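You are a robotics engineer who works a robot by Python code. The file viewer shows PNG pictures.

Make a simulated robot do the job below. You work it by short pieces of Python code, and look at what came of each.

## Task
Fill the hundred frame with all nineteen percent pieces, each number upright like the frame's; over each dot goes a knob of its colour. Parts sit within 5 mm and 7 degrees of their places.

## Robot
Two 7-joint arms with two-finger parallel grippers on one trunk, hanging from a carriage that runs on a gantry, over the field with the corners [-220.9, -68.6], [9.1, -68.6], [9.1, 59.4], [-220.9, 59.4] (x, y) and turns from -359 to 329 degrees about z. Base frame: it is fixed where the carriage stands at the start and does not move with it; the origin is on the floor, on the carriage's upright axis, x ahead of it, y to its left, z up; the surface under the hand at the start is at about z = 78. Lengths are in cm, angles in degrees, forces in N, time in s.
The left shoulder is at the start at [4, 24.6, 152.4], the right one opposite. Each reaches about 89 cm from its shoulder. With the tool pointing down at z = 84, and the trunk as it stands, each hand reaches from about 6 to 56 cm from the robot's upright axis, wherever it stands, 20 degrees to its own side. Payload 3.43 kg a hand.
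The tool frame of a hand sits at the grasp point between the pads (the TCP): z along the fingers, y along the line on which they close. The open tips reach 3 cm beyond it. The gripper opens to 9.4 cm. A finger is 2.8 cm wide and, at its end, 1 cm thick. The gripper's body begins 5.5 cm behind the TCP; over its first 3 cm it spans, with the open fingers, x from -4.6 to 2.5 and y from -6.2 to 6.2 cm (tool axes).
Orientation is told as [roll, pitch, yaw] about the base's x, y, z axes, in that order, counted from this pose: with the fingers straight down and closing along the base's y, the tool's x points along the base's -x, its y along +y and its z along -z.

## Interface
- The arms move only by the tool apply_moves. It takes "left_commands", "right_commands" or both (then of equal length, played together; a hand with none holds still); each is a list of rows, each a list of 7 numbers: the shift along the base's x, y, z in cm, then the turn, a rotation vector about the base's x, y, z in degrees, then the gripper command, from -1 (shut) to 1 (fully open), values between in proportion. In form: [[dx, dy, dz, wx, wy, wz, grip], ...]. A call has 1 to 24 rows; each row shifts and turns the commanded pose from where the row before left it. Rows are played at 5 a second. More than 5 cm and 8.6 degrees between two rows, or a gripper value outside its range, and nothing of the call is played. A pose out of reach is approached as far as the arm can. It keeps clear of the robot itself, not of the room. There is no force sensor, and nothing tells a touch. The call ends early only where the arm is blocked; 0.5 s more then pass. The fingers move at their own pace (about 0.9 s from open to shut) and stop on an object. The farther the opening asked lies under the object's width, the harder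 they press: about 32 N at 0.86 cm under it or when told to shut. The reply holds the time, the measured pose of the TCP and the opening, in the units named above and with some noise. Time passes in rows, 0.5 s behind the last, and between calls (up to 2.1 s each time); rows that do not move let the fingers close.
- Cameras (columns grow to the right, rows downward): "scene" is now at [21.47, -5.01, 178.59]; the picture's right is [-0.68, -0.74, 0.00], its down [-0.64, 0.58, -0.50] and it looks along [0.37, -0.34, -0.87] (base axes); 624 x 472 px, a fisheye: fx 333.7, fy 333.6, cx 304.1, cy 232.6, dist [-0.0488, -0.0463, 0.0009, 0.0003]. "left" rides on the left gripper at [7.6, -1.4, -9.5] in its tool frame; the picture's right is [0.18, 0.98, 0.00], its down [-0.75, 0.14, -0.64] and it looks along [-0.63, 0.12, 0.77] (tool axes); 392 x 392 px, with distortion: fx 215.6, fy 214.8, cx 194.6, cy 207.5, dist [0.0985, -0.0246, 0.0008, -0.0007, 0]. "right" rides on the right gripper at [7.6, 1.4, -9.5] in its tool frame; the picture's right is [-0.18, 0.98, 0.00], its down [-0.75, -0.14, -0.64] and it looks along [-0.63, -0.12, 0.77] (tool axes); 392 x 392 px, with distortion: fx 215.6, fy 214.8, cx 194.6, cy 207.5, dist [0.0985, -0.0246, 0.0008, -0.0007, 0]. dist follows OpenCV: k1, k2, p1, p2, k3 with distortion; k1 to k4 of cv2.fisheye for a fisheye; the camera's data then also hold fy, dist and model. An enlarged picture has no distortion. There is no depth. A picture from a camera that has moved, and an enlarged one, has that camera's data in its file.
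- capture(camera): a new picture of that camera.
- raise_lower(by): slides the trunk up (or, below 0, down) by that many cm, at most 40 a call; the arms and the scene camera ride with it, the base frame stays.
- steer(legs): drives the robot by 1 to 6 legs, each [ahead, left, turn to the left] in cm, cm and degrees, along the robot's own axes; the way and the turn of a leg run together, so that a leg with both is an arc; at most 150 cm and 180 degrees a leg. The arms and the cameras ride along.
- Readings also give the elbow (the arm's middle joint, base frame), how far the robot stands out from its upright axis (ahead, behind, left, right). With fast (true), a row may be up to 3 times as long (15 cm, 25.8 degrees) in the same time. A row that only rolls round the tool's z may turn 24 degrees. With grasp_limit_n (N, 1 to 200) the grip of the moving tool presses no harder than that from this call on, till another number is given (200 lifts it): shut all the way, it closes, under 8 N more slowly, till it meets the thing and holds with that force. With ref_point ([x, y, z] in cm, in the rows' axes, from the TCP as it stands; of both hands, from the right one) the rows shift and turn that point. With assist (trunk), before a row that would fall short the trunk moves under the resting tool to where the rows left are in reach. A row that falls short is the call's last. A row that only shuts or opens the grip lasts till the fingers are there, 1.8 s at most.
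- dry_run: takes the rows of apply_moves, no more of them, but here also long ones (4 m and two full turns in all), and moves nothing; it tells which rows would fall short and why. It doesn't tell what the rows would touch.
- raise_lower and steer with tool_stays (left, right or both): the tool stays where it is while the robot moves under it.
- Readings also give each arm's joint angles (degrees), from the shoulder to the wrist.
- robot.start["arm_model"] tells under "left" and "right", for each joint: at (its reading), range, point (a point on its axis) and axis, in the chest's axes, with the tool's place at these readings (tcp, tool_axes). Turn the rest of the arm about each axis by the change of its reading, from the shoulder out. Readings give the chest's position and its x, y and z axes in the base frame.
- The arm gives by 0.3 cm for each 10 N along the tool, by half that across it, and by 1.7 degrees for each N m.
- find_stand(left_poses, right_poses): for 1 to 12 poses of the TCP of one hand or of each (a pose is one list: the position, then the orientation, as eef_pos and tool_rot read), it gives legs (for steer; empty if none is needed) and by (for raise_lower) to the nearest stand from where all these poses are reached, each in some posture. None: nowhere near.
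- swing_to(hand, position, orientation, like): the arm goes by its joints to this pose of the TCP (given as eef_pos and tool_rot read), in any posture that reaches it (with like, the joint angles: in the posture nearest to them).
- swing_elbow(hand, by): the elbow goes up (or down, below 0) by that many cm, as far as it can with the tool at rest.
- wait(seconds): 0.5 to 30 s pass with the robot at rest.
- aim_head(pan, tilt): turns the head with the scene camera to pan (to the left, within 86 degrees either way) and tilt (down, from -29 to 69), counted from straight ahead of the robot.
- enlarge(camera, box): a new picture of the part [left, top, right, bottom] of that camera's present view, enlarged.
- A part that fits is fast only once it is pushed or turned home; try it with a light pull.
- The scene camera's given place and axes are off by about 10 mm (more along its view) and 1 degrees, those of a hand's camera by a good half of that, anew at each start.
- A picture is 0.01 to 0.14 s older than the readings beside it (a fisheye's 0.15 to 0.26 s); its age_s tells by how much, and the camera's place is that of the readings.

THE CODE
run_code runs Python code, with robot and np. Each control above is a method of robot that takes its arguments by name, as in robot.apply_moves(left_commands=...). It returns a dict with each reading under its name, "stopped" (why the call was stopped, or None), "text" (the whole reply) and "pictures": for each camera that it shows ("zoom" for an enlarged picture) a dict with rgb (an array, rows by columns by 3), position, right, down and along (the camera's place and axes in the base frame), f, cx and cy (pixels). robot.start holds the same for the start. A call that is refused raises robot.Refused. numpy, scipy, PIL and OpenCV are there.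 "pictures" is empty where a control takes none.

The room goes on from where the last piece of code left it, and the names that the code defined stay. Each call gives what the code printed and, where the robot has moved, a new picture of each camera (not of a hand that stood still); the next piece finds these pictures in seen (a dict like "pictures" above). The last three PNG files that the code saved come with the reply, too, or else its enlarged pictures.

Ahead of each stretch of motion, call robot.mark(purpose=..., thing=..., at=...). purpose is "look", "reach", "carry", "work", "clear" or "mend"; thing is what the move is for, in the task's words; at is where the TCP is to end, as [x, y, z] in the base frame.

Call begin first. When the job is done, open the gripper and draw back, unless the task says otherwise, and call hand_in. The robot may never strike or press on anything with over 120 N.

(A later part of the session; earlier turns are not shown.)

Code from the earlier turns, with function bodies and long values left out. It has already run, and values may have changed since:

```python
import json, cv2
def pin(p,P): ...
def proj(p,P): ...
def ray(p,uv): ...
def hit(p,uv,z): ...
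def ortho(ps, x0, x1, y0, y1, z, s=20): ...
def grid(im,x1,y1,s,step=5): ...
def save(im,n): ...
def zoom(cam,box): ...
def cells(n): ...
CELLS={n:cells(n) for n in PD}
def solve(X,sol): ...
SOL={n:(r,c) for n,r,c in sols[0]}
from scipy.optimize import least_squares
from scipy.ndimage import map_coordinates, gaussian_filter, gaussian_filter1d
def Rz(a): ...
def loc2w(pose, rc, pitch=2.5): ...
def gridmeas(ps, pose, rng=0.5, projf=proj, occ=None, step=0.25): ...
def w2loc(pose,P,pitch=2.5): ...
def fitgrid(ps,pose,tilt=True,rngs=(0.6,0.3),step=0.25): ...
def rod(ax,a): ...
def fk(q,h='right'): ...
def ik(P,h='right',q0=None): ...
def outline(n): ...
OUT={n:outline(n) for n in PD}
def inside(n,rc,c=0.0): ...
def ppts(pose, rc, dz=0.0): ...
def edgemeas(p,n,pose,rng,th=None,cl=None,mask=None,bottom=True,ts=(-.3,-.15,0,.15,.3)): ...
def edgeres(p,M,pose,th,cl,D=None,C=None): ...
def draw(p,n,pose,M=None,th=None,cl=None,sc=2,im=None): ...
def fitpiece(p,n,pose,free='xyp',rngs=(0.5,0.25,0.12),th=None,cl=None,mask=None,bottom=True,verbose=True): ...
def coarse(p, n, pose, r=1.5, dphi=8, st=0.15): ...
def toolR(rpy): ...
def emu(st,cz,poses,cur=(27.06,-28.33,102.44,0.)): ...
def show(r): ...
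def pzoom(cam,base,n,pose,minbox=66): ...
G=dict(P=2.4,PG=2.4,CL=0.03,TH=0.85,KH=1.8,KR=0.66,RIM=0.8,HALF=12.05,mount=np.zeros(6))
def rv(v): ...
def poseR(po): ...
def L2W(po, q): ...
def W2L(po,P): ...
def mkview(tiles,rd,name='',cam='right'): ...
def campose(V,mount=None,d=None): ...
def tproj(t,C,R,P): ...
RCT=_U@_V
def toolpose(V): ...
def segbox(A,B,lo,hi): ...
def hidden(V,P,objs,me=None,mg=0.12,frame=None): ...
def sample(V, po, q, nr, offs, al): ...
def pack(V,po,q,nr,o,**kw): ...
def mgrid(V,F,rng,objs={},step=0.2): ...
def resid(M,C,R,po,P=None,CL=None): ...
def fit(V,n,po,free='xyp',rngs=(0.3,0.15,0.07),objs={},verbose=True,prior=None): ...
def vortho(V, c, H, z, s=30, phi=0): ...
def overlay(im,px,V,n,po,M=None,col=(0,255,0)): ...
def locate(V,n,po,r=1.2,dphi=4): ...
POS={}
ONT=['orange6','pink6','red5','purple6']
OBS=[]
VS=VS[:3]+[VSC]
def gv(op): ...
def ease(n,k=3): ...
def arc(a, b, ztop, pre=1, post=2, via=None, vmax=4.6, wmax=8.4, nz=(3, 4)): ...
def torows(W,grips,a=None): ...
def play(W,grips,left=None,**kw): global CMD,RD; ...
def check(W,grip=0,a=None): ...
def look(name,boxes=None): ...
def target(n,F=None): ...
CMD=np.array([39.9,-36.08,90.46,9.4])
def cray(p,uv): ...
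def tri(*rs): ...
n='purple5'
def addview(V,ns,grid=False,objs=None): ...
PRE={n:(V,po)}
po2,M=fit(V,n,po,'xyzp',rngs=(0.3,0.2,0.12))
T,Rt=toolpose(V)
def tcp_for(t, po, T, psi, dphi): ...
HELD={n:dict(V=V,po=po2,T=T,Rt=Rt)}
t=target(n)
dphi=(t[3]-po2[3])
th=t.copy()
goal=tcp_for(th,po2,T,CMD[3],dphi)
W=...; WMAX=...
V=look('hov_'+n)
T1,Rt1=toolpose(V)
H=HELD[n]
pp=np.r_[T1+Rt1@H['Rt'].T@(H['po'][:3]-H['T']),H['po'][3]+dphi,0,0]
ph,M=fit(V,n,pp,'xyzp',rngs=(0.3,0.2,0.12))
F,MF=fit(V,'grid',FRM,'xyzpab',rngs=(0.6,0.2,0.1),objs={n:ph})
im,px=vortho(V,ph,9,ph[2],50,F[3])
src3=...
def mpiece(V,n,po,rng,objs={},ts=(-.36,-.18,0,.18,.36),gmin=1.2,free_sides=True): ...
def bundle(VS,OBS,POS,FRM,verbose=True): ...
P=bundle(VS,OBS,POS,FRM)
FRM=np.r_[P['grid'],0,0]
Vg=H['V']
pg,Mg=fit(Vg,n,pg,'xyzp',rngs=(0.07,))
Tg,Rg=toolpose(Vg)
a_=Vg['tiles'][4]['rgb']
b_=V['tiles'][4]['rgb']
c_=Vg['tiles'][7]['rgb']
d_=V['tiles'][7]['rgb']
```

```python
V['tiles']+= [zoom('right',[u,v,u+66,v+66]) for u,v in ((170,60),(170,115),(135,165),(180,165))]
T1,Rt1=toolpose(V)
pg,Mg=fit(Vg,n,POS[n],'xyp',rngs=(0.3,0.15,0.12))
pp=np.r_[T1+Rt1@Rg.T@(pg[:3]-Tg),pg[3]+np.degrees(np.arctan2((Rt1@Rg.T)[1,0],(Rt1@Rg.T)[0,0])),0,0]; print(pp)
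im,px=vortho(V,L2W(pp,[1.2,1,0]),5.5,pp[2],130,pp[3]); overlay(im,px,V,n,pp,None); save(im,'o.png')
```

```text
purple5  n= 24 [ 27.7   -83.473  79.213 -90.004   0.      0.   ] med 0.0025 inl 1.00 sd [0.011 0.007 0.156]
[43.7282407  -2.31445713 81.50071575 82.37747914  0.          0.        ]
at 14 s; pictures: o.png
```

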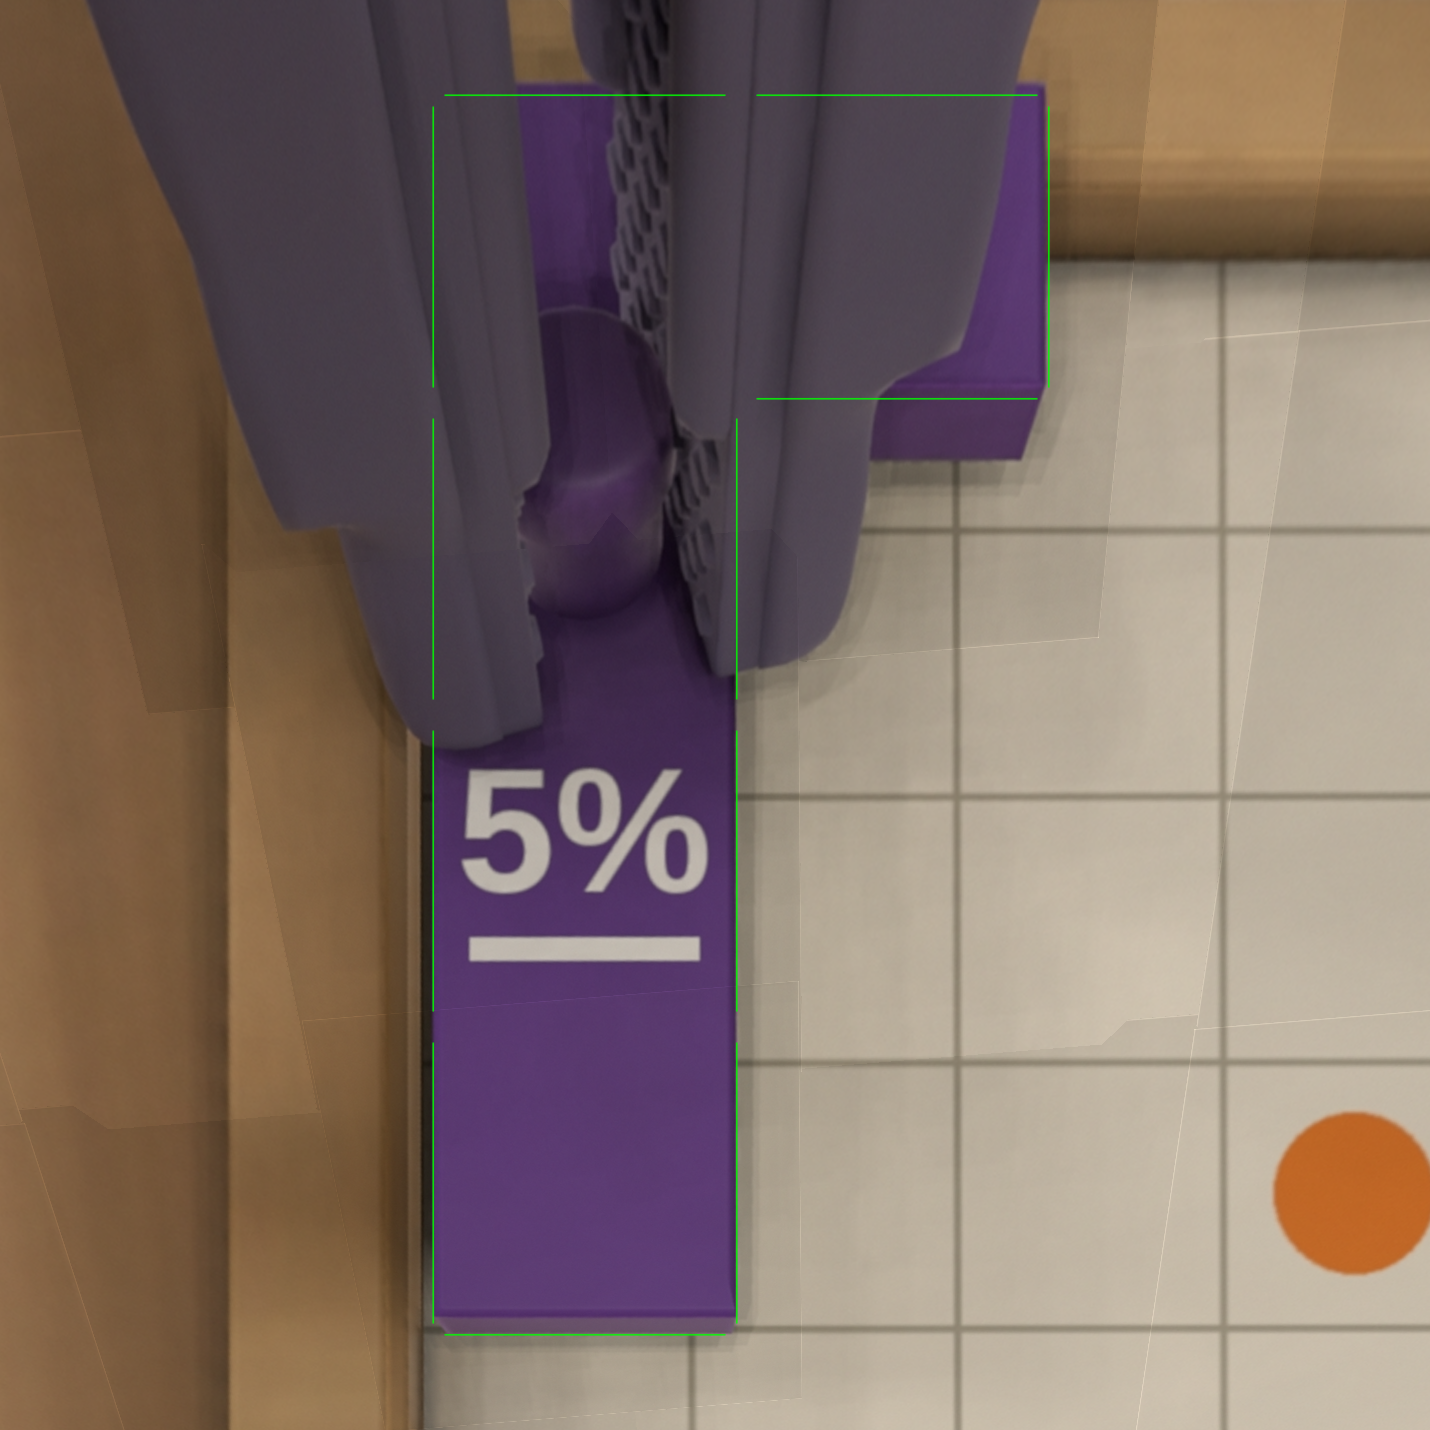

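```python
# finger mask (closed on a knob) in normalised camera coordinates, from the rectified picture
cen=L2W(pp,[1.2,1,0]); Cc,Rc=campose(V)
def o2n(pts):
    pts=np.array(pts,float); l=np.stack([(pts[:,1]+.5)/130-5.5,(pts[:,0]+.5)/130-5.5,0*pts[:,0]],1)
    x=(L2W([cen[0],cen[1],pp[2],pp[3]],l)-Cc)@Rc; return x[:,:2]/x[:,2:]
FPOLY=[o2n([(-330,-900),(85,0),(190,260),(205,320),(283,532),(340,532),(373,665),(408,737),(470,752),(545,727),(540,600),(552,445),(514,0),(450,-900)]),
       o2n([(520,-900),(570,0),(578,65),(608,95),(608,260),(640,345),(662,500),(713,679),(800,667),(847,617),(870,500),(880,397),(962,352),(1002,170),(1040,0),(1280,-900)])]
src4=r'''
FM=np.zeros((1000,1000),np.uint8)
for P_ in FPOLY: cv2.fillPoly(FM,[np.round(P_*500+500).astype(np.int32)],1)
FD=cv2.distanceTransform(1-FM,cv2.DIST_L2,3)/500
def hidden(V,P,objs,me=None,mg=0.12,frame=None,low=False):
    C,R=campose(V); h=np.zeros(len(P),bool)
    if V['cam']=='right':
        T,Rt=toolpose(V); A=(P-T)@Rt; B=(C-T)@Rt; o=V['open']/2
        if V['open']<1.4:
            x=(P-C)@R; u=np.clip(np.round(x[:,:2]/x[:,2:]*500+500).astype(int),0,999); h|=FD[u[:,1],u[:,0]]<(mg+0.1)/np.maximum(x[:,2],1)
            h|=segbox(A,B,np.array([-1.9,-2.6,-6]),np.array([1.9,2.6,-3.3]))
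        else:
          for s in (1,-1):
            for (x,y0,y1,z0,z1) in ((1.5,-.15,1.1,1.0,3.1),(1.65,-.25,1.9,-6,1.5)):
                ys=sorted([s*(o+y0),s*(o+y1)]); h|=segbox(A,B,np.array([-x-mg,ys[0]-mg,z0]),np.array([x+mg,ys[1]+mg,z1]))
        h|=segbox(A,B,np.array([-6,-8,-9.]),np.array([2.75,8,-5.2]))
    for n,po in objs.items():
        A=W2L(po,P); B=W2L(po,C)
        if np.abs(A[:,:2]).max(1).min()>12: continue
        for z in np.linspace(0,G['KH'],7):
            t=(z-A[:,2])/(B[2]-A[:,2]); W=A+(B-A)*t[:,None]; h|=(t>-0.003)&(np.hypot(W[:,0],W[:,1])<G['KR']+0.08+mg)
        if n==me:
            for z in (-.6,-.4,-.2,0):
                t=(z-A[:,2])/(B[2]-A[:,2]); W=A+(B-A)*t[:,None]; h|=(t>0.001)&inside(n,W[:,:2]/G['P'],0.03)
            continue
        same=abs(A[:,2])<0.25
        for a,b in CELLS[n]:
            c=np.array([a,b,0])*G['P']; e=G['P']/2+mg
            h|=segbox(A,B,c+[-e,-e,-G['TH']],c+[e,e,0])&~same
    if frame is not None:
        A=W2L(frame,P); B=W2L(frame,C)
        for z,w in ((0.65,0),(0.9,.2)):
            t=(z-A[:,2])/(B[2]-A[:,2]); W=A+(B-A)*t[:,None]; h|=(t>0.001)&(np.abs(W[:,:2]).max(1)>G['HALF']+w-mg)
    return h
def profiles(V,n,po,rng,objs,frame=None,ts=(-.38,-.19,0,.19,.38),bottom=True):
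    E=OUT[n]; qc=np.array([np.r_[m+tn*t,0] for m,nr,tn in E for t in ts]); nr=np.array([np.r_[nr,0] for m,nr,tn in E for t in ts])
    C,R=campose(V); v=W2L(po,C)-qc*G['P']; face=(v*nr).sum(1)/v[:,2]
    ob=dict(objs); ob[n]=po
    nb=np.zeros(len(qc),bool); Pn=L2W(po,qc*G['P']+nr*0.4)
    for k,p2 in objs.items():
        if k!=n and abs(p2[2]-po[2])<0.5: nb|=inside(k,W2L(p2,Pn)[:,:2]/G['P'])
    if frame is not None and po[2]-frame[2]<1.4: nb|=np.abs(W2L(frame,Pn)[:,:2]).max(1)>12
    top=(face<=0)|(face*G['TH']>0.13)|nb; bot=(face>0)&~nb&(bottom|(face*G['TH']<=0.13))
    qc=np.vstack([qc[top],qc[bot]]); nr=np.vstack([nr[top],nr[bot]]); face=np.r_[face[top],face[bot]]; nb=np.r_[nb[top],nb[bot]]; lo=np.r_[np.zeros(top.sum()),np.ones(bot.sum())]
    q=qc*G['P']-nr*G['CL']; q[:,2]=-G['TH']*lo
    ok=~hidden(V,L2W(po,q),ob,me=n,mg=0.08,frame=frame)
    if not ok.any(): return None
    qc,q,nr,face,lo,nb=[a[ok] for a in (qc,q,nr,face,lo,nb)]
    st=0.005; offs=np.arange(-rng-0.05,rng+0.05+1e-6,st); prof,ppc,ok=sample(V,po,q,nr,offs,np.linspace(-.13,.13,9))
    if not ok.any(): return None
    qc,q,nr,face,lo,nb,prof,ppc=[a[ok] for a in (qc,q,nr,face,lo,nb,prof,ppc)]
    g=np.zeros(prof.shape[:2])
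    for j in range(len(q)):
        d=gaussian_filter1d(prof[j],max(0.8/ppc[j]/st,2.4),axis=0,order=1,mode='nearest')/st/min(ppc[j],60)
        l=d.mean(1); ch=np.linalg.norm(d-l[:,None],axis=1)
        g[j]=np.hypot(ch*1.5,l*(0.5 if lo[j] else 1.5))
    return dict(qc=qc,q=q,nr=nr,face=face,lo=lo,nb=nb,g=g,offs=offs,prof=prof,ppc=ppc)
def search(V,n,po,objs,r=0.3,dphi=1.5,frame=None,bottom=True,sd=None):
    po=np.r_[po,0,0][:6].astype(float); S=profiles(V,n,po,r*1.42+np.radians(dphi)*6,objs,frame,bottom=bottom)
    if S is None: return po
    g=S['g']/(S['g']+4.); g=gaussian_filter1d(g,3,axis=1)
    st=max(0.02,r/20); xs=np.arange(-r,r+1e-6,st); best=(-1e9,)
    A,B=np.meshgrid(xs,xs,indexing='ij'); base=A[...,None]*S['nr'][:,0]+B[...,None]*S['nr'][:,1]; arm=-S['q'][:,1]*S['nr'][:,0]+S['q'][:,0]*S['nr'][:,1]
    for d in np.arange(-dphi,dphi+1e-6,0.2):
        i=np.clip(np.round((base+np.radians(d)*arm-S['offs'][0])/0.005).astype(int),0,g.shape[1]-1); sc=g[np.arange(len(g)),i].sum(-1)-0.5*(A**2+B**2)/r**2-0.3*(d/max(dphi,.1))**2
        k=np.unravel_index(sc.argmax(),sc.shape)
        if sc[k]>best[0]: best=(sc[k],A[k],B[k],d)
    out=po.copy(); out[:3]=L2W(po,[best[1],best[2],0]); out[3]+=best[3]; return out
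def mpiece(V,n,po,rng,objs={},frame=None,bottom=True,gmin=1.2):
    S=profiles(V,n,po,rng,objs,frame,bottom=bottom)
    if S is None: return None
    offs=S['offs']; o=np.zeros(len(S['q'])); ok=np.ones(len(o),bool)
    for j,g in enumerate(S['g']):
        pk=np.where((g[1:-1]>g[:-2])&(g[1:-1]>=g[2:]))[0]+1; pk=pk[abs(offs[pk])<=rng]
        if len(pk)==0 or g[pk].max()<gmin: ok[j]=False; continue
        if S['nb'][j]: i=pk[g[pk]>max(gmin,0.4*g[pk].max())*0.999][0]
        else: i=pk[np.argmax(g[pk]*(1-.5*(offs[pk]/rng)**2))]
        o[j]=offs[i]+.005*.5*(g[i-1]-g[i+1])/(g[i-1]-2*g[i]+g[i+1]-1e-9)
    if ok.sum()<1: return None
    w=np.where(S['nb'],0.5,np.where((S['face']>0)&(S['lo']==0),0.6,1.))
    return pack(V,po,S['q'][ok],S['nr'][ok],o[ok],qc=S['qc'][ok],face=S['face'][ok],lo=S['lo'][ok],nb=S['nb'][ok],w=w[ok],obj=n)
def resid(M,C,R,po,P=None,CL=None,TH=None):
    g=M['obj']=='grid'; P=(G['PG'] if g else G['P']) if P is None else P; CL=0 if g else (G['CL'] if CL is None else CL)
    z=-(G['TH'] if TH is None else TH)*M.get('lo',0)
    Ro=poseR(po); c=(C-np.asarray(po[:3]))@Ro; D=M['ray']@R.T@Ro; W=c-D*((c[2]-z)/D[:,2])[:,None]
    return ((W-M['qc']*P)*M['nr']).sum(1)+CL
def fit(V,n,po,free='xyp',rngs=(0.07,0.05),objs={},verbose=True,prior=None,r=0.3,dphi=1.5,frame=None,bottom=True):
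    po=np.r_[po,0,0][:6].astype(float); C,R=campose(V); p0=po.copy()
    if n!='grid' and r: po=search(V,n,po,objs,r,dphi,frame,bottom)
    for j,rng in enumerate(rngs):
        fr=free if j>0 or len(rngs)==1 or n!='grid' else [f for f in free if f in 'xyp']; idx=['xyzpab'.index(f) for f in fr]
        M=mgrid(V,po,rng,objs) if n=='grid' else mpiece(V,n,po,rng,objs,frame,bottom)
        if M is None or len(M['ray'])<5:
            if verbose: print(n,'not seen')
            return po,None
        sg=np.array([2,2,1,10,3,3.]) if prior is None else np.array(prior,float)
        def f(u):
            w=po.copy(); w[idx]=u; r_=resid(M,C,R,w)*M.get('w',1)/0.012
            return np.r_[np.sign(r_)*np.sqrt(np.log1p(r_*r_)),(u-p0[idx])/sg[idx]]
        s=least_squares(f,po[idx]); po[idx]=s.x
    r=resid(M,C,R,po); M['r']=r; inl=abs(r)<0.025
    J=s.jac; M['sd']=np.sqrt(np.diag(np.linalg.pinv(J.T@J)))
    if verbose: print('%-8s n=%3d'%(n,len(r)),po.round(3),'med %.4f inl %.2f'%(np.median(abs(r)),inl.mean()),'sd',M['sd'].round(3))
    return po,M
'''
exec(src4); open('vis2.py','w').write(src4)
G['CL']=0.03; G['TH']=0.84
ims=[]
for VV,m,p0 in [(V,n,pp),(Vg,n,pg),(Vg,'pink5',POS['pink5']),(PRE[n][0],n,POS[n]),(VS[2],'orange5',POS['orange5']),(VS[2],'teal6',POS['teal6']),(VS[2],'red4',POS['red4']),(VS[2],'green5',POS['green5'])]:
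    p1,M=fit(VV,m,p0,'xyzp'); C,R=campose(VV)
    s=least_squares(lambda u:np.r_[resid(M,C,R,u[:4],CL=u[4],TH=u[5]),0.001*(u[:4]-p1[:4])],np.r_[p1[:4],.03,.84],loss='cauchy',f_scale=.01); print('     ',s.x.round(3),[np.median(M['r'][k]).round(3) if k.any() else None for k in (M['face']<=0,(M['face']>0)&(M['lo']==0),M['lo']>0)])
    im,px=vortho(VV,L2W(p1,np.r_[np.mean(CELLS[m],0)*2.4,0]),6,p1[2],34,p1[3]); overlay(im,px,VV,m,p1,M); ims.append(im)
save(np.vstack([np.hstack(ims[:4]),np.hstack(ims[4:])]),'o.png')
```

```text
purple5  n= 38 [43.74  -2.168 81.43  82.391  0.     0.   ] med 0.0022 inl 1.00 sd [0.004 0.006 0.013 0.052]
      [43.741 -2.158 81.399 82.386  0.024  0.817] [np.float64(0.003), np.float64(0.001), np.float64(-0.001)]
purple5  n= 38 [ 27.702 -83.615  79.134 -90.014   0.      0.   ] med 0.0012 inl 1.00 sd [0.003 0.006 0.013 0.051]
      [ 27.703 -83.618  79.128 -90.009   0.028   0.837] [np.float64(0.001), np.float64(0.0), np.float64(-0.001)]
pink5    n= 85 [ 33.914 -83.601  79.172  -0.049   0.      0.   ] med 0.0032 inl 0.95 sd [0.005 0.005 0.009 0.039]
      [ 33.93  -83.616  79.145  -0.043   0.024   0.841] [np.float64(0.003), np.float64(0.001), np.float64(0.002)]
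purple5  n= 54 [ 27.779 -83.81   79.181 -90.101   0.      0.   ] med 0.0014 inl 1.00 sd [0.003 0.006 0.011 0.044]
      [ 27.779 -83.807  79.186 -90.101   0.031   0.841] [np.float64(-0.001), np.float64(0.007), np.float64(0.001)]
orange5  n= 66 [ 43.777 -38.829  79.211  90.014   0.      0.   ] med 0.0033 inl 1.00 sd [0.008 0.004 0.013 0.049]
      [ 43.777 -38.829  79.21   90.014   0.03    0.841] [np.float64(-0.001), np.float64(0.003), np.float64(-0.0)]
teal6    n= 75 [ 43.792 -49.749  79.188   0.01    0.      0.   ] med 0.0030 inl 1.00 sd [0.007 0.009 0.013 0.047]
      [ 43.79  -49.745  79.189   0.01    0.027   0.826] [np.float64(-0.001), np.float64(0.006), np.float64(-0.001)]
red4     n= 48 [ 35.178 -37.644  79.165   0.008   0.      0.   ] med 0.0050 inl 1.00 sd [0.005 0.004 0.018 0.064]
      [ 35.168 -37.637  79.211   0.034   0.036   0.824] [np.float64(-0.001), None, np.float64(-0.005)]
green5   n= 51 [ 35.176 -47.34   79.202  -0.012   0.      0.   ] med 0.0015 inl 1.00 sd [0.004 0.01  0.019 0.064]
      [ 35.178 -47.342  79.188  -0.052   0.027   0.82 ] [np.float64(0.0), np.float64(0.009), np.float64(-0.002)]
at 14 s; pictures: o.png
```

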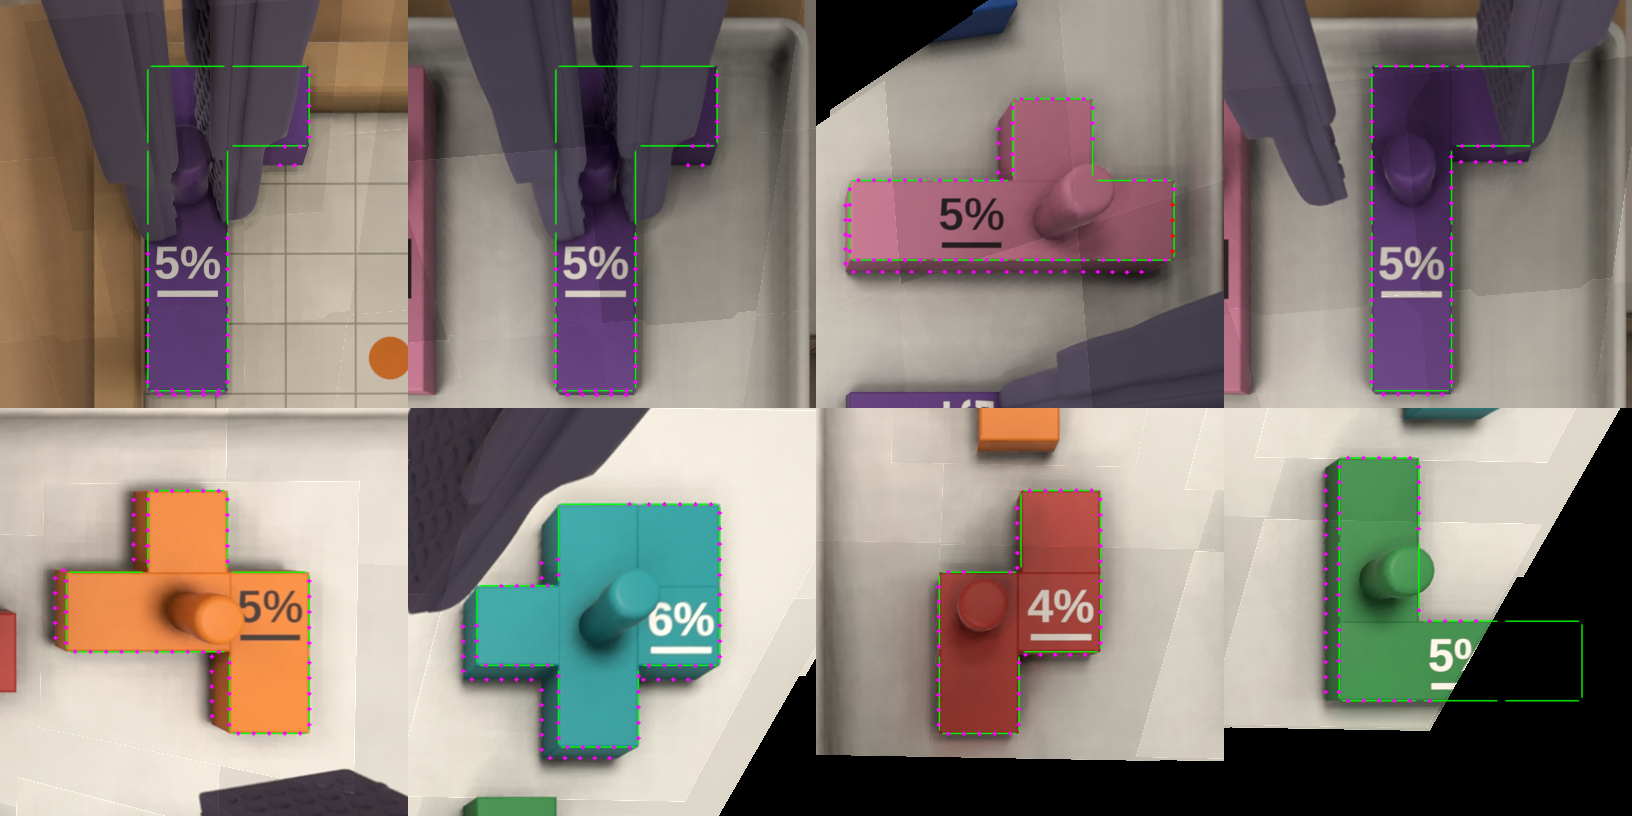

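```python
src5=r'''
def compose(F,loc):
    # loc: row, col, up (cm), dphi in the frame
    return np.r_[L2W(F,loc[:3]),F[3]+loc[3],F[4],F[5]]
def nomloc(n,o=(0,0,0)): return np.r_[(np.array(SOL[n])-4.5)*G['P']+np.array(o[:2]),G['TH'],o[2]]
def wrap(a): return (a+180)%360-180
def rob(r): return np.sign(r)*np.sqrt(np.log1p(r*r))
def to6(P,R,phi0):
    s=least_squares(lambda u:(poseR(np.r_[P,u])-R).ravel(),[phi0,0,0]); return np.r_[P,s.x]
def hold(V,po):
    C,R=campose(V); return (R.T@(po[:3]-C),R.T@poseR(po))
def held_pose(V,H):
    C,R=campose(V); Rp=R@H[1]; return to6(C+R@H[0],Rp,np.degrees(np.arctan2(-Rp[1,0],-Rp[0,0])))
def frameview(V,held=None,skip=(),update=True,verbose=True,q=0.012,Fsd=(.15,.15,.1,.2,.06,.06),F0=None):
    # fits the frame and the laid pieces in one view; returns the frame's pose in this view
    F0=FRM if F0 is None else F0; F=F0.copy(); C,R=campose(V); ns=[n for n in LOC if n not in skip]; O={n:LOC[n].copy() for n in ns}
    for it,(rg,rp) in enumerate(((0.5,None),(0.15,0.08),(0.1,0.05))):
        objs={n:compose(F,nomloc(n,O[n])) for n in ns}; allo=dict(objs); allo.update(held or {})
        Ms=[]; Mg=mgrid(V,F,rg,allo)
        if rp is None and (Mg is None or min((Mg['nr'][:,0]>0).sum(),(Mg['nr'][:,1]>0).sum())<8):
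            # little grid: a coarse search with all laid pieces together
            xs=np.arange(-.3,.301,.015); A,B=np.meshgrid(xs,xs,indexing='ij'); sc=0
            for n in ns:
                S=profiles(V,n,objs[n],0.32,allo,F,bottom=False)
                if S is None: continue
                g=gaussian_filter1d(S['g']/(S['g']+4.),3,axis=1); i=np.clip(np.round((A[...,None]*S['nr'][:,0]+B[...,None]*S['nr'][:,1]-S['offs'][0])/.005).astype(int),0,g.shape[1]-1)
                sc=sc+g[np.arange(len(g)),i].sum(-1)
            k=np.unravel_index(np.argmax(sc),A.shape); F[:3]=L2W(F,[A[k],B[k],0]); continue
        if Mg is not None: Ms.append(Mg)
        if rp:
            for n in ns:
                M=mpiece(V,n,objs[n],rp,allo,F,bottom=False)
                if M is not None and len(M['w'])>=3: Ms.append(M)
        vs=[M['obj'] for M in Ms if M['obj']!='grid']
        Li=[np.linalg.cholesky(np.linalg.inv(COV[n]+np.diag([q,q,q*12])**2)).T for n in vs]
        def f(x):
            o=[(x[:6]-F0)/np.array(Fsd)]; j=0
            for M in Ms:
                if M['obj']=='grid': o.append(rob(resid(M,C,R,x[:6])/0.012))
                else:
                    u=x[6+3*j:9+3*j]; o+=[rob(resid(M,C,R,compose(x[:6],nomloc(M['obj'],u)))*M['w']/0.015)*0.6,Li[j]@(u-LOC[M['obj']])]; j+=1
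            return np.concatenate(o)
        s=least_squares(f,np.concatenate([F]+[O[n] for n in vs])); F=s.x[:6]
        for j,n in enumerate(vs): O[n]=s.x[6+3*j:9+3*j]
    S=np.linalg.pinv(s.jac.T@s.jac); txt=[]
    for M in Ms:
        n=M['obj']; M['r']=resid(M,C,R,F if n=='grid' else compose(F,nomloc(n,O[n]))); inl=np.mean(abs(M['r'])<0.025)
        if n=='grid': txt.append('grid %d/%.2f'%(len(M['r']),inl)); continue
        j=vs.index(n); txt.append('%s %d/%.2f %s'%(n,len(M['r']),inl,(O[n]*[10,10,1]).round(2)))
        if update: LOC[n]=O[n]; COV[n]=S[6+3*j:9+3*j,6+3*j:9+3*j]
    if verbose: print('frame',(F-FRM).round(3),'sd',np.sqrt(np.diag(S)[:4]).round(3),'|','; '.join(txt))
    V['F']=F; V['Ms']=Ms; V['O']=O
    return F
OWN={(SOL[n][0]+a,SOL[n][1]+b):n for n in SOL for a,b in CELLS[n]}
def contacts(n,others=None):
    # rows: gap = g0 + a.(dr,dc,dphi)
    out=[]; k=np.radians(1); others=LOC if others is None else others
    for m,nr,tn in OUT[n]:
        c=tuple(int(round(v)) for v in np.array(SOL[n])+m+nr*.5); o=OWN.get(c,'rim')
        if o!='rim' and o not in others: continue
        for t in(-.47,.47):
            p=(m+tn*t)*G['P']; a=-np.r_[nr,k*(-p[1]*nr[0]+p[0]*nr[1])]
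            if o=='rim': g0=G['CL']
            else:
                p2=p+(np.array(SOL[n])-SOL[o])*G['P']; g0=2*G['CL']+np.r_[nr,k*(-p2[1]*nr[0]+p2[0]*nr[1])]@others[o]
            out.append((o,g0,a))
    return out
def gaps(n,off):
    d={}
    for o,g0,a in contacts(n): d[o]=min(d.get(o,9),g0+a@np.asarray(off))
    return {o:round(float(v)*10,2) for o,v in d.items()}
def best_off(n,rim=0.05,want=(0,0,0),cap=0.15):
    from scipy.optimize import minimize
    cs=contacts(n); g0=np.array([c[1]+(rim if c[0]=='rim' else 0) for c in cs]); A=np.array([c[2] for c in cs]); sc=np.array([1,1,12.])
    if not len(cs): return np.array(want,float)
    f=lambda u:0.01*np.log(np.exp(-(g0+A@(u*sc))/0.01).sum()+np.exp(-cap/0.01)*3)+0.3*((u-np.array(want)/sc)**2*[1,1,3]).sum()
    return minimize(f,np.zeros(3),method='Nelder-Mead',options=dict(xatol=1e-4,fatol=1e-7,initial_simplex=np.vstack([np.zeros(3),np.eye(3)*.03]))).x*sc
def measure(name,n,pic=True,free='xyzp',r=0.12,dphi=1.0,lift=False):
    global VM
    V=look(name); VM=V; pp=held_pose(V,HAND)
    F=frameview(V,{n:pp},skip=(n,))
    objs={m:compose(F,nomloc(m,LOC[m])) for m in LOC if m!=n}
    ph,M=fit(V,n,pp,free,objs=objs,r=r,dphi=dphi,frame=F,prior=(.05,.05,.015,.4,1,1),verbose=False)
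    def rel(p): return np.r_[W2L(F,p[:3])-nomloc(n)[:3],wrap(p[3]-F[3])]
    a,b=rel(pp),rel(ph)
    print('%s rigid (dr,dc,h mm; deg)'%n,(a*[10,10,10,1]).round(2),'seen',(b*[10,10,10,1]).round(2),'n',len(M['r']),'inl %.2f'%np.mean(abs(M['r'])<.025),'tilt',(ph[4:]-F[4:]).round(2),'gaps',gaps(n,b[[0,1,3]]))
    if pic:
        im,px=vortho(V,L2W(ph,np.r_[np.mean(CELLS[n],0)*2.4+[0,0],0]),9,F[2]+G['TH'],55,F[3]); overlay(im,px,V,n,ph,M)
        for M_ in V['Ms']: overlay(im,px,V,'grid',F,M_)
        save(im,'o.png')
    V.update(ph=ph,pp=pp,rel=b,rel0=a); return V
def aim(V,off,h,use=None):
    # commanded pose that brings the held piece to offset off (dr,dc,dphi) at height h over its seat
    F=V['F']; cur=V['rel'] if use is None else use; d=wrap(off[2]-cur[3]); T,_=toolpose(V)
    dp=poseR(F)@np.array([off[0]-cur[0],off[1]-cur[1],h-cur[2]]); arm=V['ph'][:3]-T
    return CMD+np.r_[dp+arm-Rz(d)@arm,d]
'''
exec(src5); open('vis3.py','w').write(src5)
G['CL']=0.029; G['TH']=0.835
LOC={};COV={}
pg,Mg=fit(Vg,n,pg,'xyzp'); HAND=hold(Vg,pg)
V=measure('hov',n)
off=np.array([0.04,0.04,0]); goal=aim(V,off,0.15); print(goal-CMD)
f=np.array([[.8,.8,.1,.8],[1,1,.4,1],[1,1,.8,1],[1,1,1,1]])
play(CMD+(goal-CMD)*f,-1)
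V=measure('low',n)
```

```text
purple5  n= 38 [ 27.702 -83.617  79.129 -90.016   0.      0.   ] med 0.0007 inl 1.00 sd [0.003 0.006 0.013 0.05 ]
frame [-0.053  0.002  0.011 -0.081 -0.007 -0.012] sd [0.004 0.003 0.009 0.019] | grid 123/1.00
purple5 rigid (dr,dc,h mm; deg) [ 2.71  3.41 13.01 -0.11] seen [ 2.67  3.38 13.07 -0.09] n 38 inl 0.97 tilt [-0.09  0.  ] gaps {'rim': 2.95}
[-0.26539671  0.26478178 -1.15732147  0.0850515 ]
None t 15.4 R [43.55, -1.88, 83.52] [0.0, 0.1, 97.4] open 1.19 q [5.4, -6.9, -45.0, 78.6, 21.7, -87.2, -64.3] el [20.72, -29.01, 107.48] chest [8.51, -12.6, 140.35]
   cmd [43.43 -1.97 83.71 97.59] err [ 0.12  0.09 -0.19 -0.19]
frame [-0.023 -0.205 -0.058 -0.044 -0.02  -0.048] sd [0.004 0.003 0.009 0.021] | grid 110/1.00
purple5 rigid (dr,dc,h mm; deg) [ 0.17  0.37  1.06 -0.15] seen [ 0.11  0.35  1.13 -0.11] n 38 inl 1.00 tilt [-0.17 -0.02] gaps {'rim': 0.38}
at 15 s; pictures: scene, right, o.png
```

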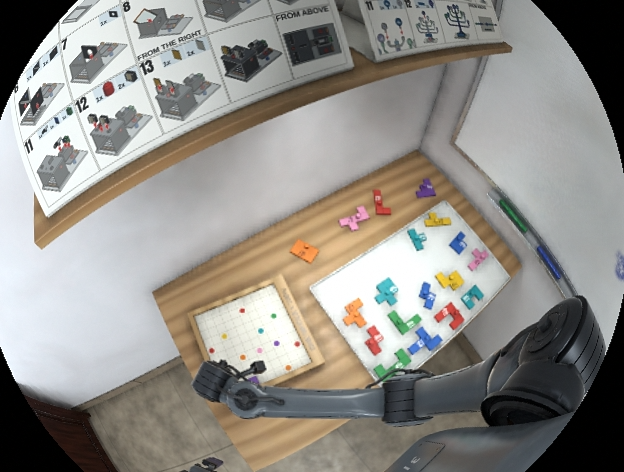

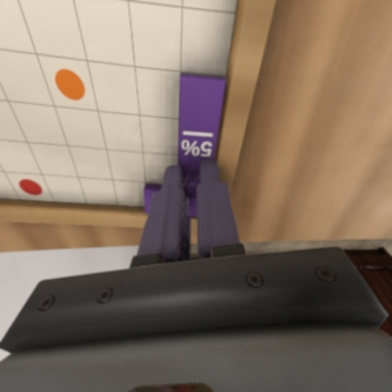

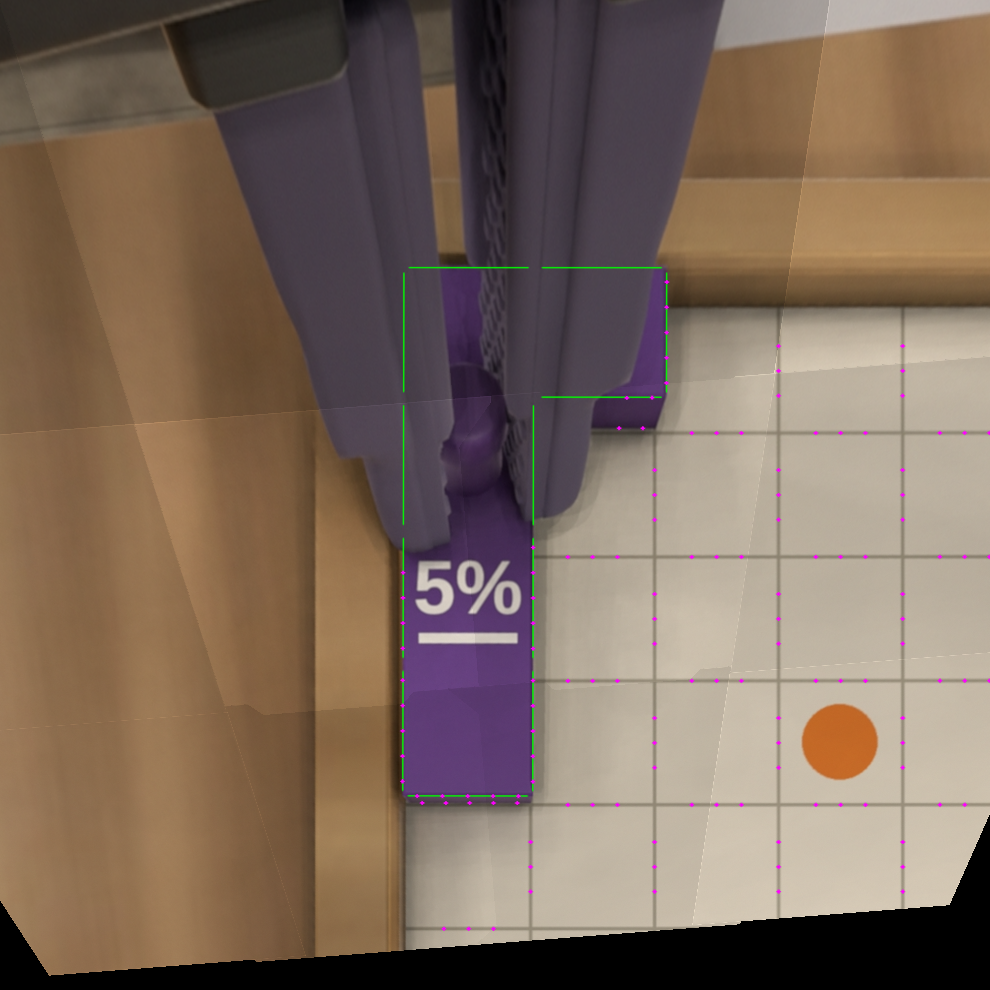

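```python
DATA=[]
def step(V,n,off,h,f,name,grip=-1,**kw):
    goal=aim(V,off,h); d=goal-CMD; want=np.r_[off[:2],h,off[2]]
    play(CMD+d*np.array(f),grip); V2=measure(name,n,**kw)
    e=V2['rel']-want; DATA.append((n,name,want-V['rel'],e)); print('   asked',((want-V['rel'])*[10,10,10,1]).round(2),'miss',(e*[10,10,10,1]).round(2)); return V2
V=step(V,n,np.array([-0.02,-0.02,0]),-0.01,[[1,1,.6,1],[1,1,1,1]],'seat')
```

```text
None t 15.8 R [43.54, -1.88, 83.5] [-0.1, 0.0, 98.0] open 1.19 q [5.3, -6.8, -44.9, 78.7, 21.4, -87.1, -64.5] el [21.06, -29.36, 107.33] chest [8.52, -12.6, 140.35]
   cmd [43.38 -1.93 83.59 97.7 ] err [ 0.16  0.05 -0.09  0.3 ]
frame [-0.049 -0.226  0.01  -0.097 -0.028 -0.032] sd [0.004 0.003 0.01  0.021] | grid 109/1.00
purple5 rigid (dr,dc,h mm; deg) [0.15 0.31 1.02 0.35] seen [0.08 0.3  1.09 0.39] n 38 inl 1.00 tilt [-0.12 -0.07] gaps {'rim': 0.13}
   asked [-0.31 -0.55 -1.23  0.11] miss [0.28 0.5  1.19 0.39]
at 16 s; pictures: scene, o.png
```

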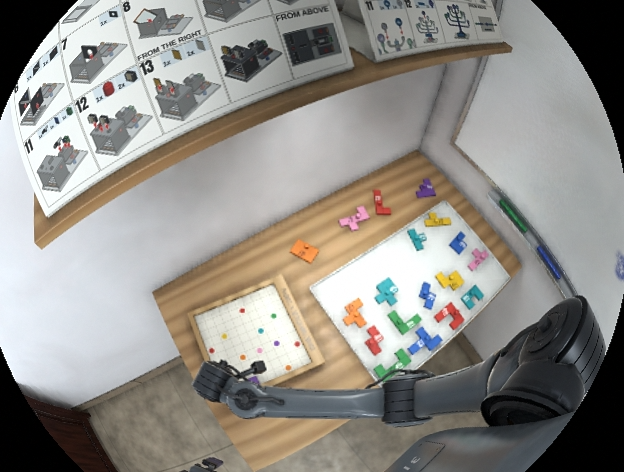

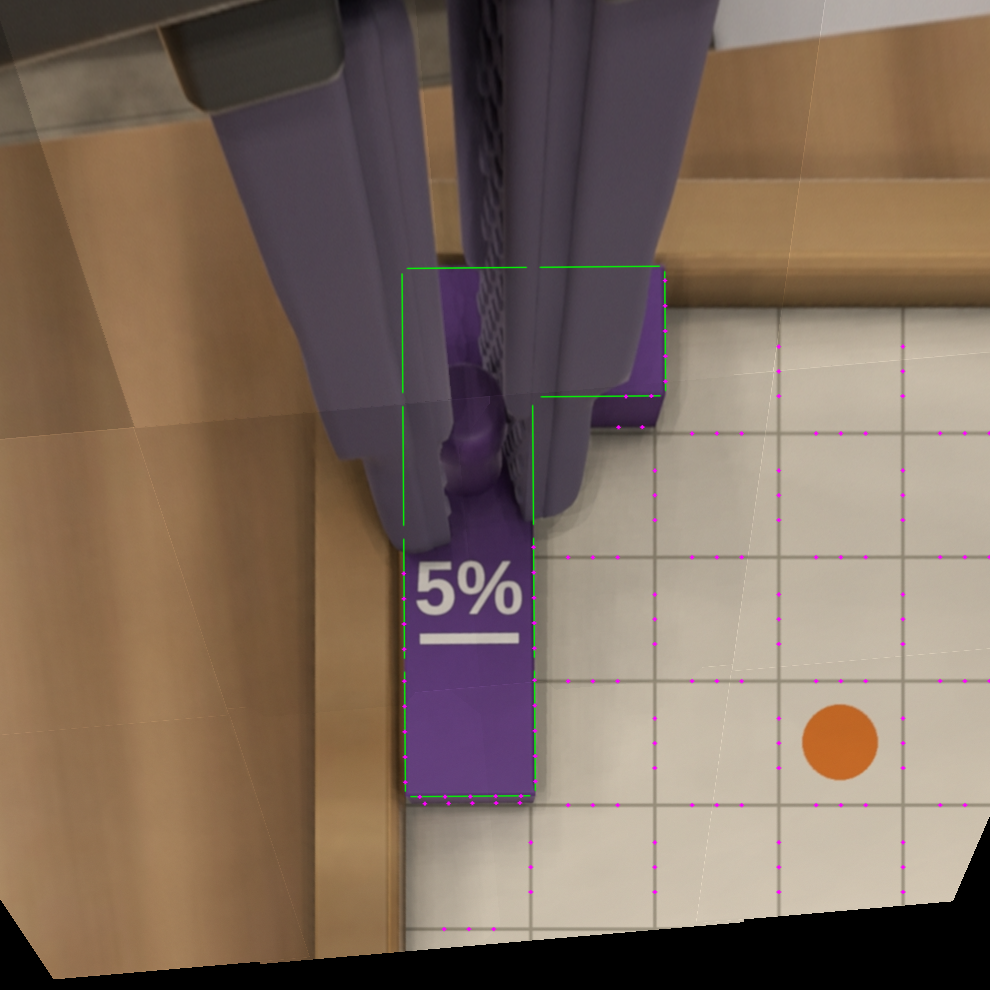

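```python
V=measure('seat2',n)
print(V['C0'],V['tiles'][0]['age_s'],[t['position'] for t in V['tiles'][:3]])
r=robot.capture(camera='right'); print(r['text'])
```

```text
frame [-0.049 -0.226  0.01  -0.097 -0.029 -0.032] sd [0.004 0.003 0.01  0.021] | grid 109/1.00
purple5 rigid (dr,dc,h mm; deg) [0.15 0.31 1.02 0.35] seen [0.08 0.3  1.08 0.38] n 38 inl 1.00 tilt [-0.12 -0.07] gaps {'rim': 0.13}
[43.08 -9.77 93.05] 0.047 [array([43.08, -9.77, 93.05]), array([43.08, -9.77, 93.05]), array([43.08, -9.77, 93.05])]
taken
at 16 s; pictures: o.png
```

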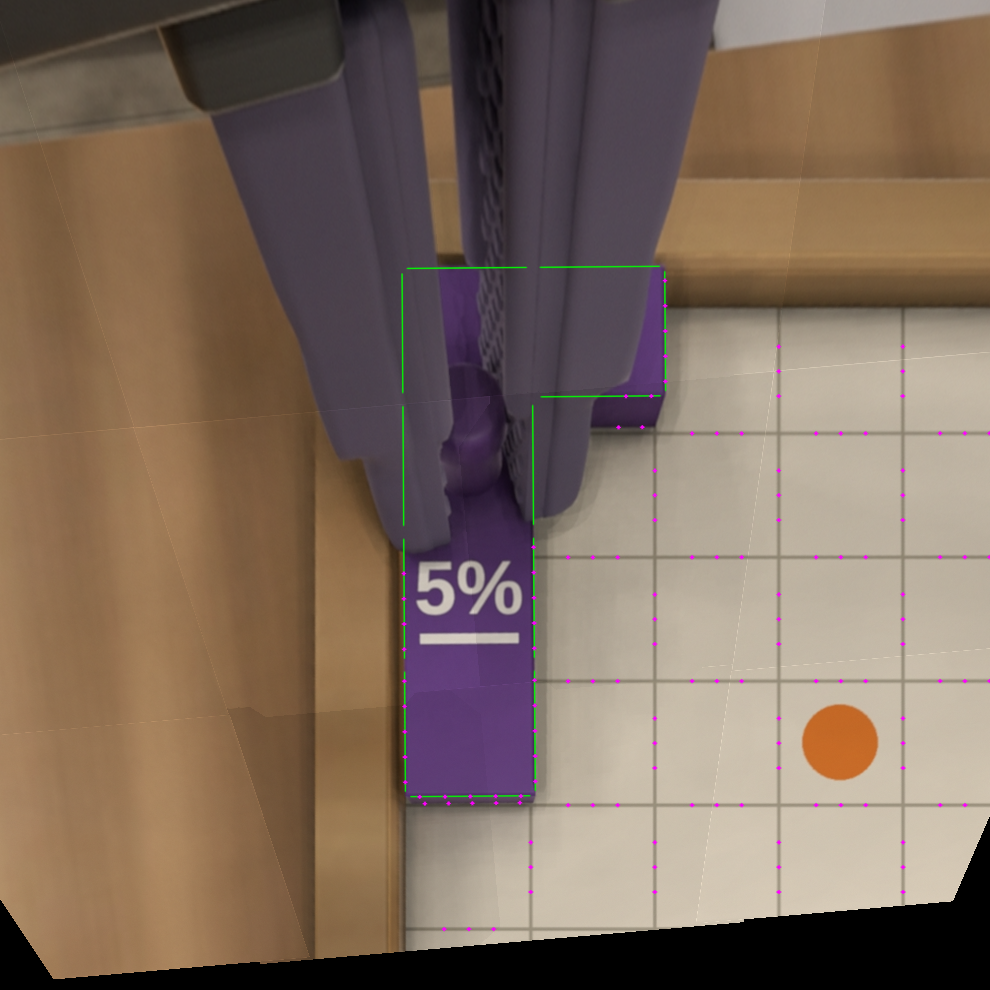

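```python
RD=robot.wait(seconds=0.5); show(RD)
V=measure('seat3',n,pic=False)
```

```text
None t 16.3 R [43.53, -1.89, 83.5] [0.0, 0.0, 98.0] open 1.19 q [5.3, -6.8, -45.0, 78.8, 21.4, -87.1, -64.6] el [21.06, -29.36, 107.33] chest [8.53, -12.58, 140.35]
frame [-0.043 -0.227  0.009 -0.092 -0.051 -0.01 ] sd [0.004 0.003 0.01  0.021] | grid 109/1.00
purple5 rigid (dr,dc,h mm; deg) [0.26 0.24 1.02 0.35] seen [0.2  0.23 1.09 0.4 ] n 38 inl 1.00 tilt [-0.11 -0.09] gaps {'rim': 0.25}
at 16 s; pictures: scene, 358_zoom.png, 359_zoom.png, 360_zoom.png
```

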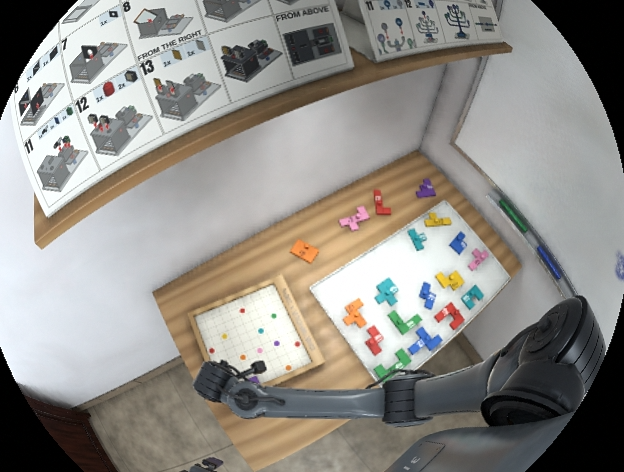

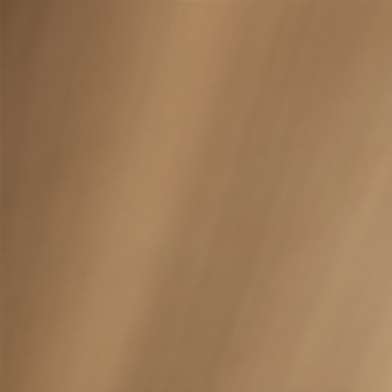

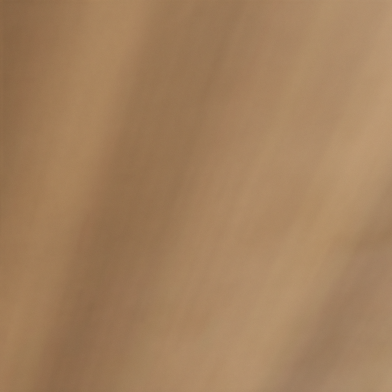

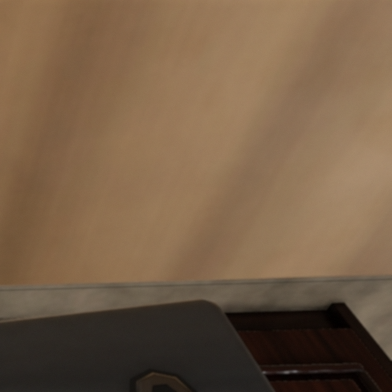

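```python
robot.mark(purpose='clear',thing='purple 5% piece',at=[float(CMD[0]),float(CMD[1]),87.])
play([CMD],gv(2.3))
V=measure('rel',n)
p6,M=fit(V,n,V['ph'],'xyzp',frame=V['F'],r=0.15); print(W2L(V['F'],p6[:3])-nomloc(n)[:3],p6[3]-V['F'][3])
```

```text
None t 17.1 R [43.52, -1.96, 83.63] [0.0, 0.0, 98.0] open 2.32 q [5.2, -6.7, -44.9, 78.8, 21.4, -87.1, -64.6] el [20.81, -29.2, 107.29] chest [8.52, -12.61, 140.35]
   cmd [43.38 -1.93 83.59 97.7 ] err [ 0.14 -0.03  0.04  0.3 ]
frame [ 0.026 -0.175 -0.084 -0.024 -0.017  0.015] sd [0.004 0.003 0.009 0.021] | grid 109/1.00
purple5 rigid (dr,dc,h mm; deg) [ 1.65 -0.21  0.45  0.35] seen [0.42 0.16 0.53 0.43] n 30 inl 1.00 tilt [-0.06  0.  ] gaps {'rim': 0.18}
purple5  n= 33 [43.476 -2.09  80.193 82.915 -0.079  0.016] med 0.0030 inl 1.00 sd [0.008 0.006 0.018 0.124]
[0.05859747 0.01232937 0.16023504] 0.4531761638598937
at 17 s; pictures: scene, right, o.png
```

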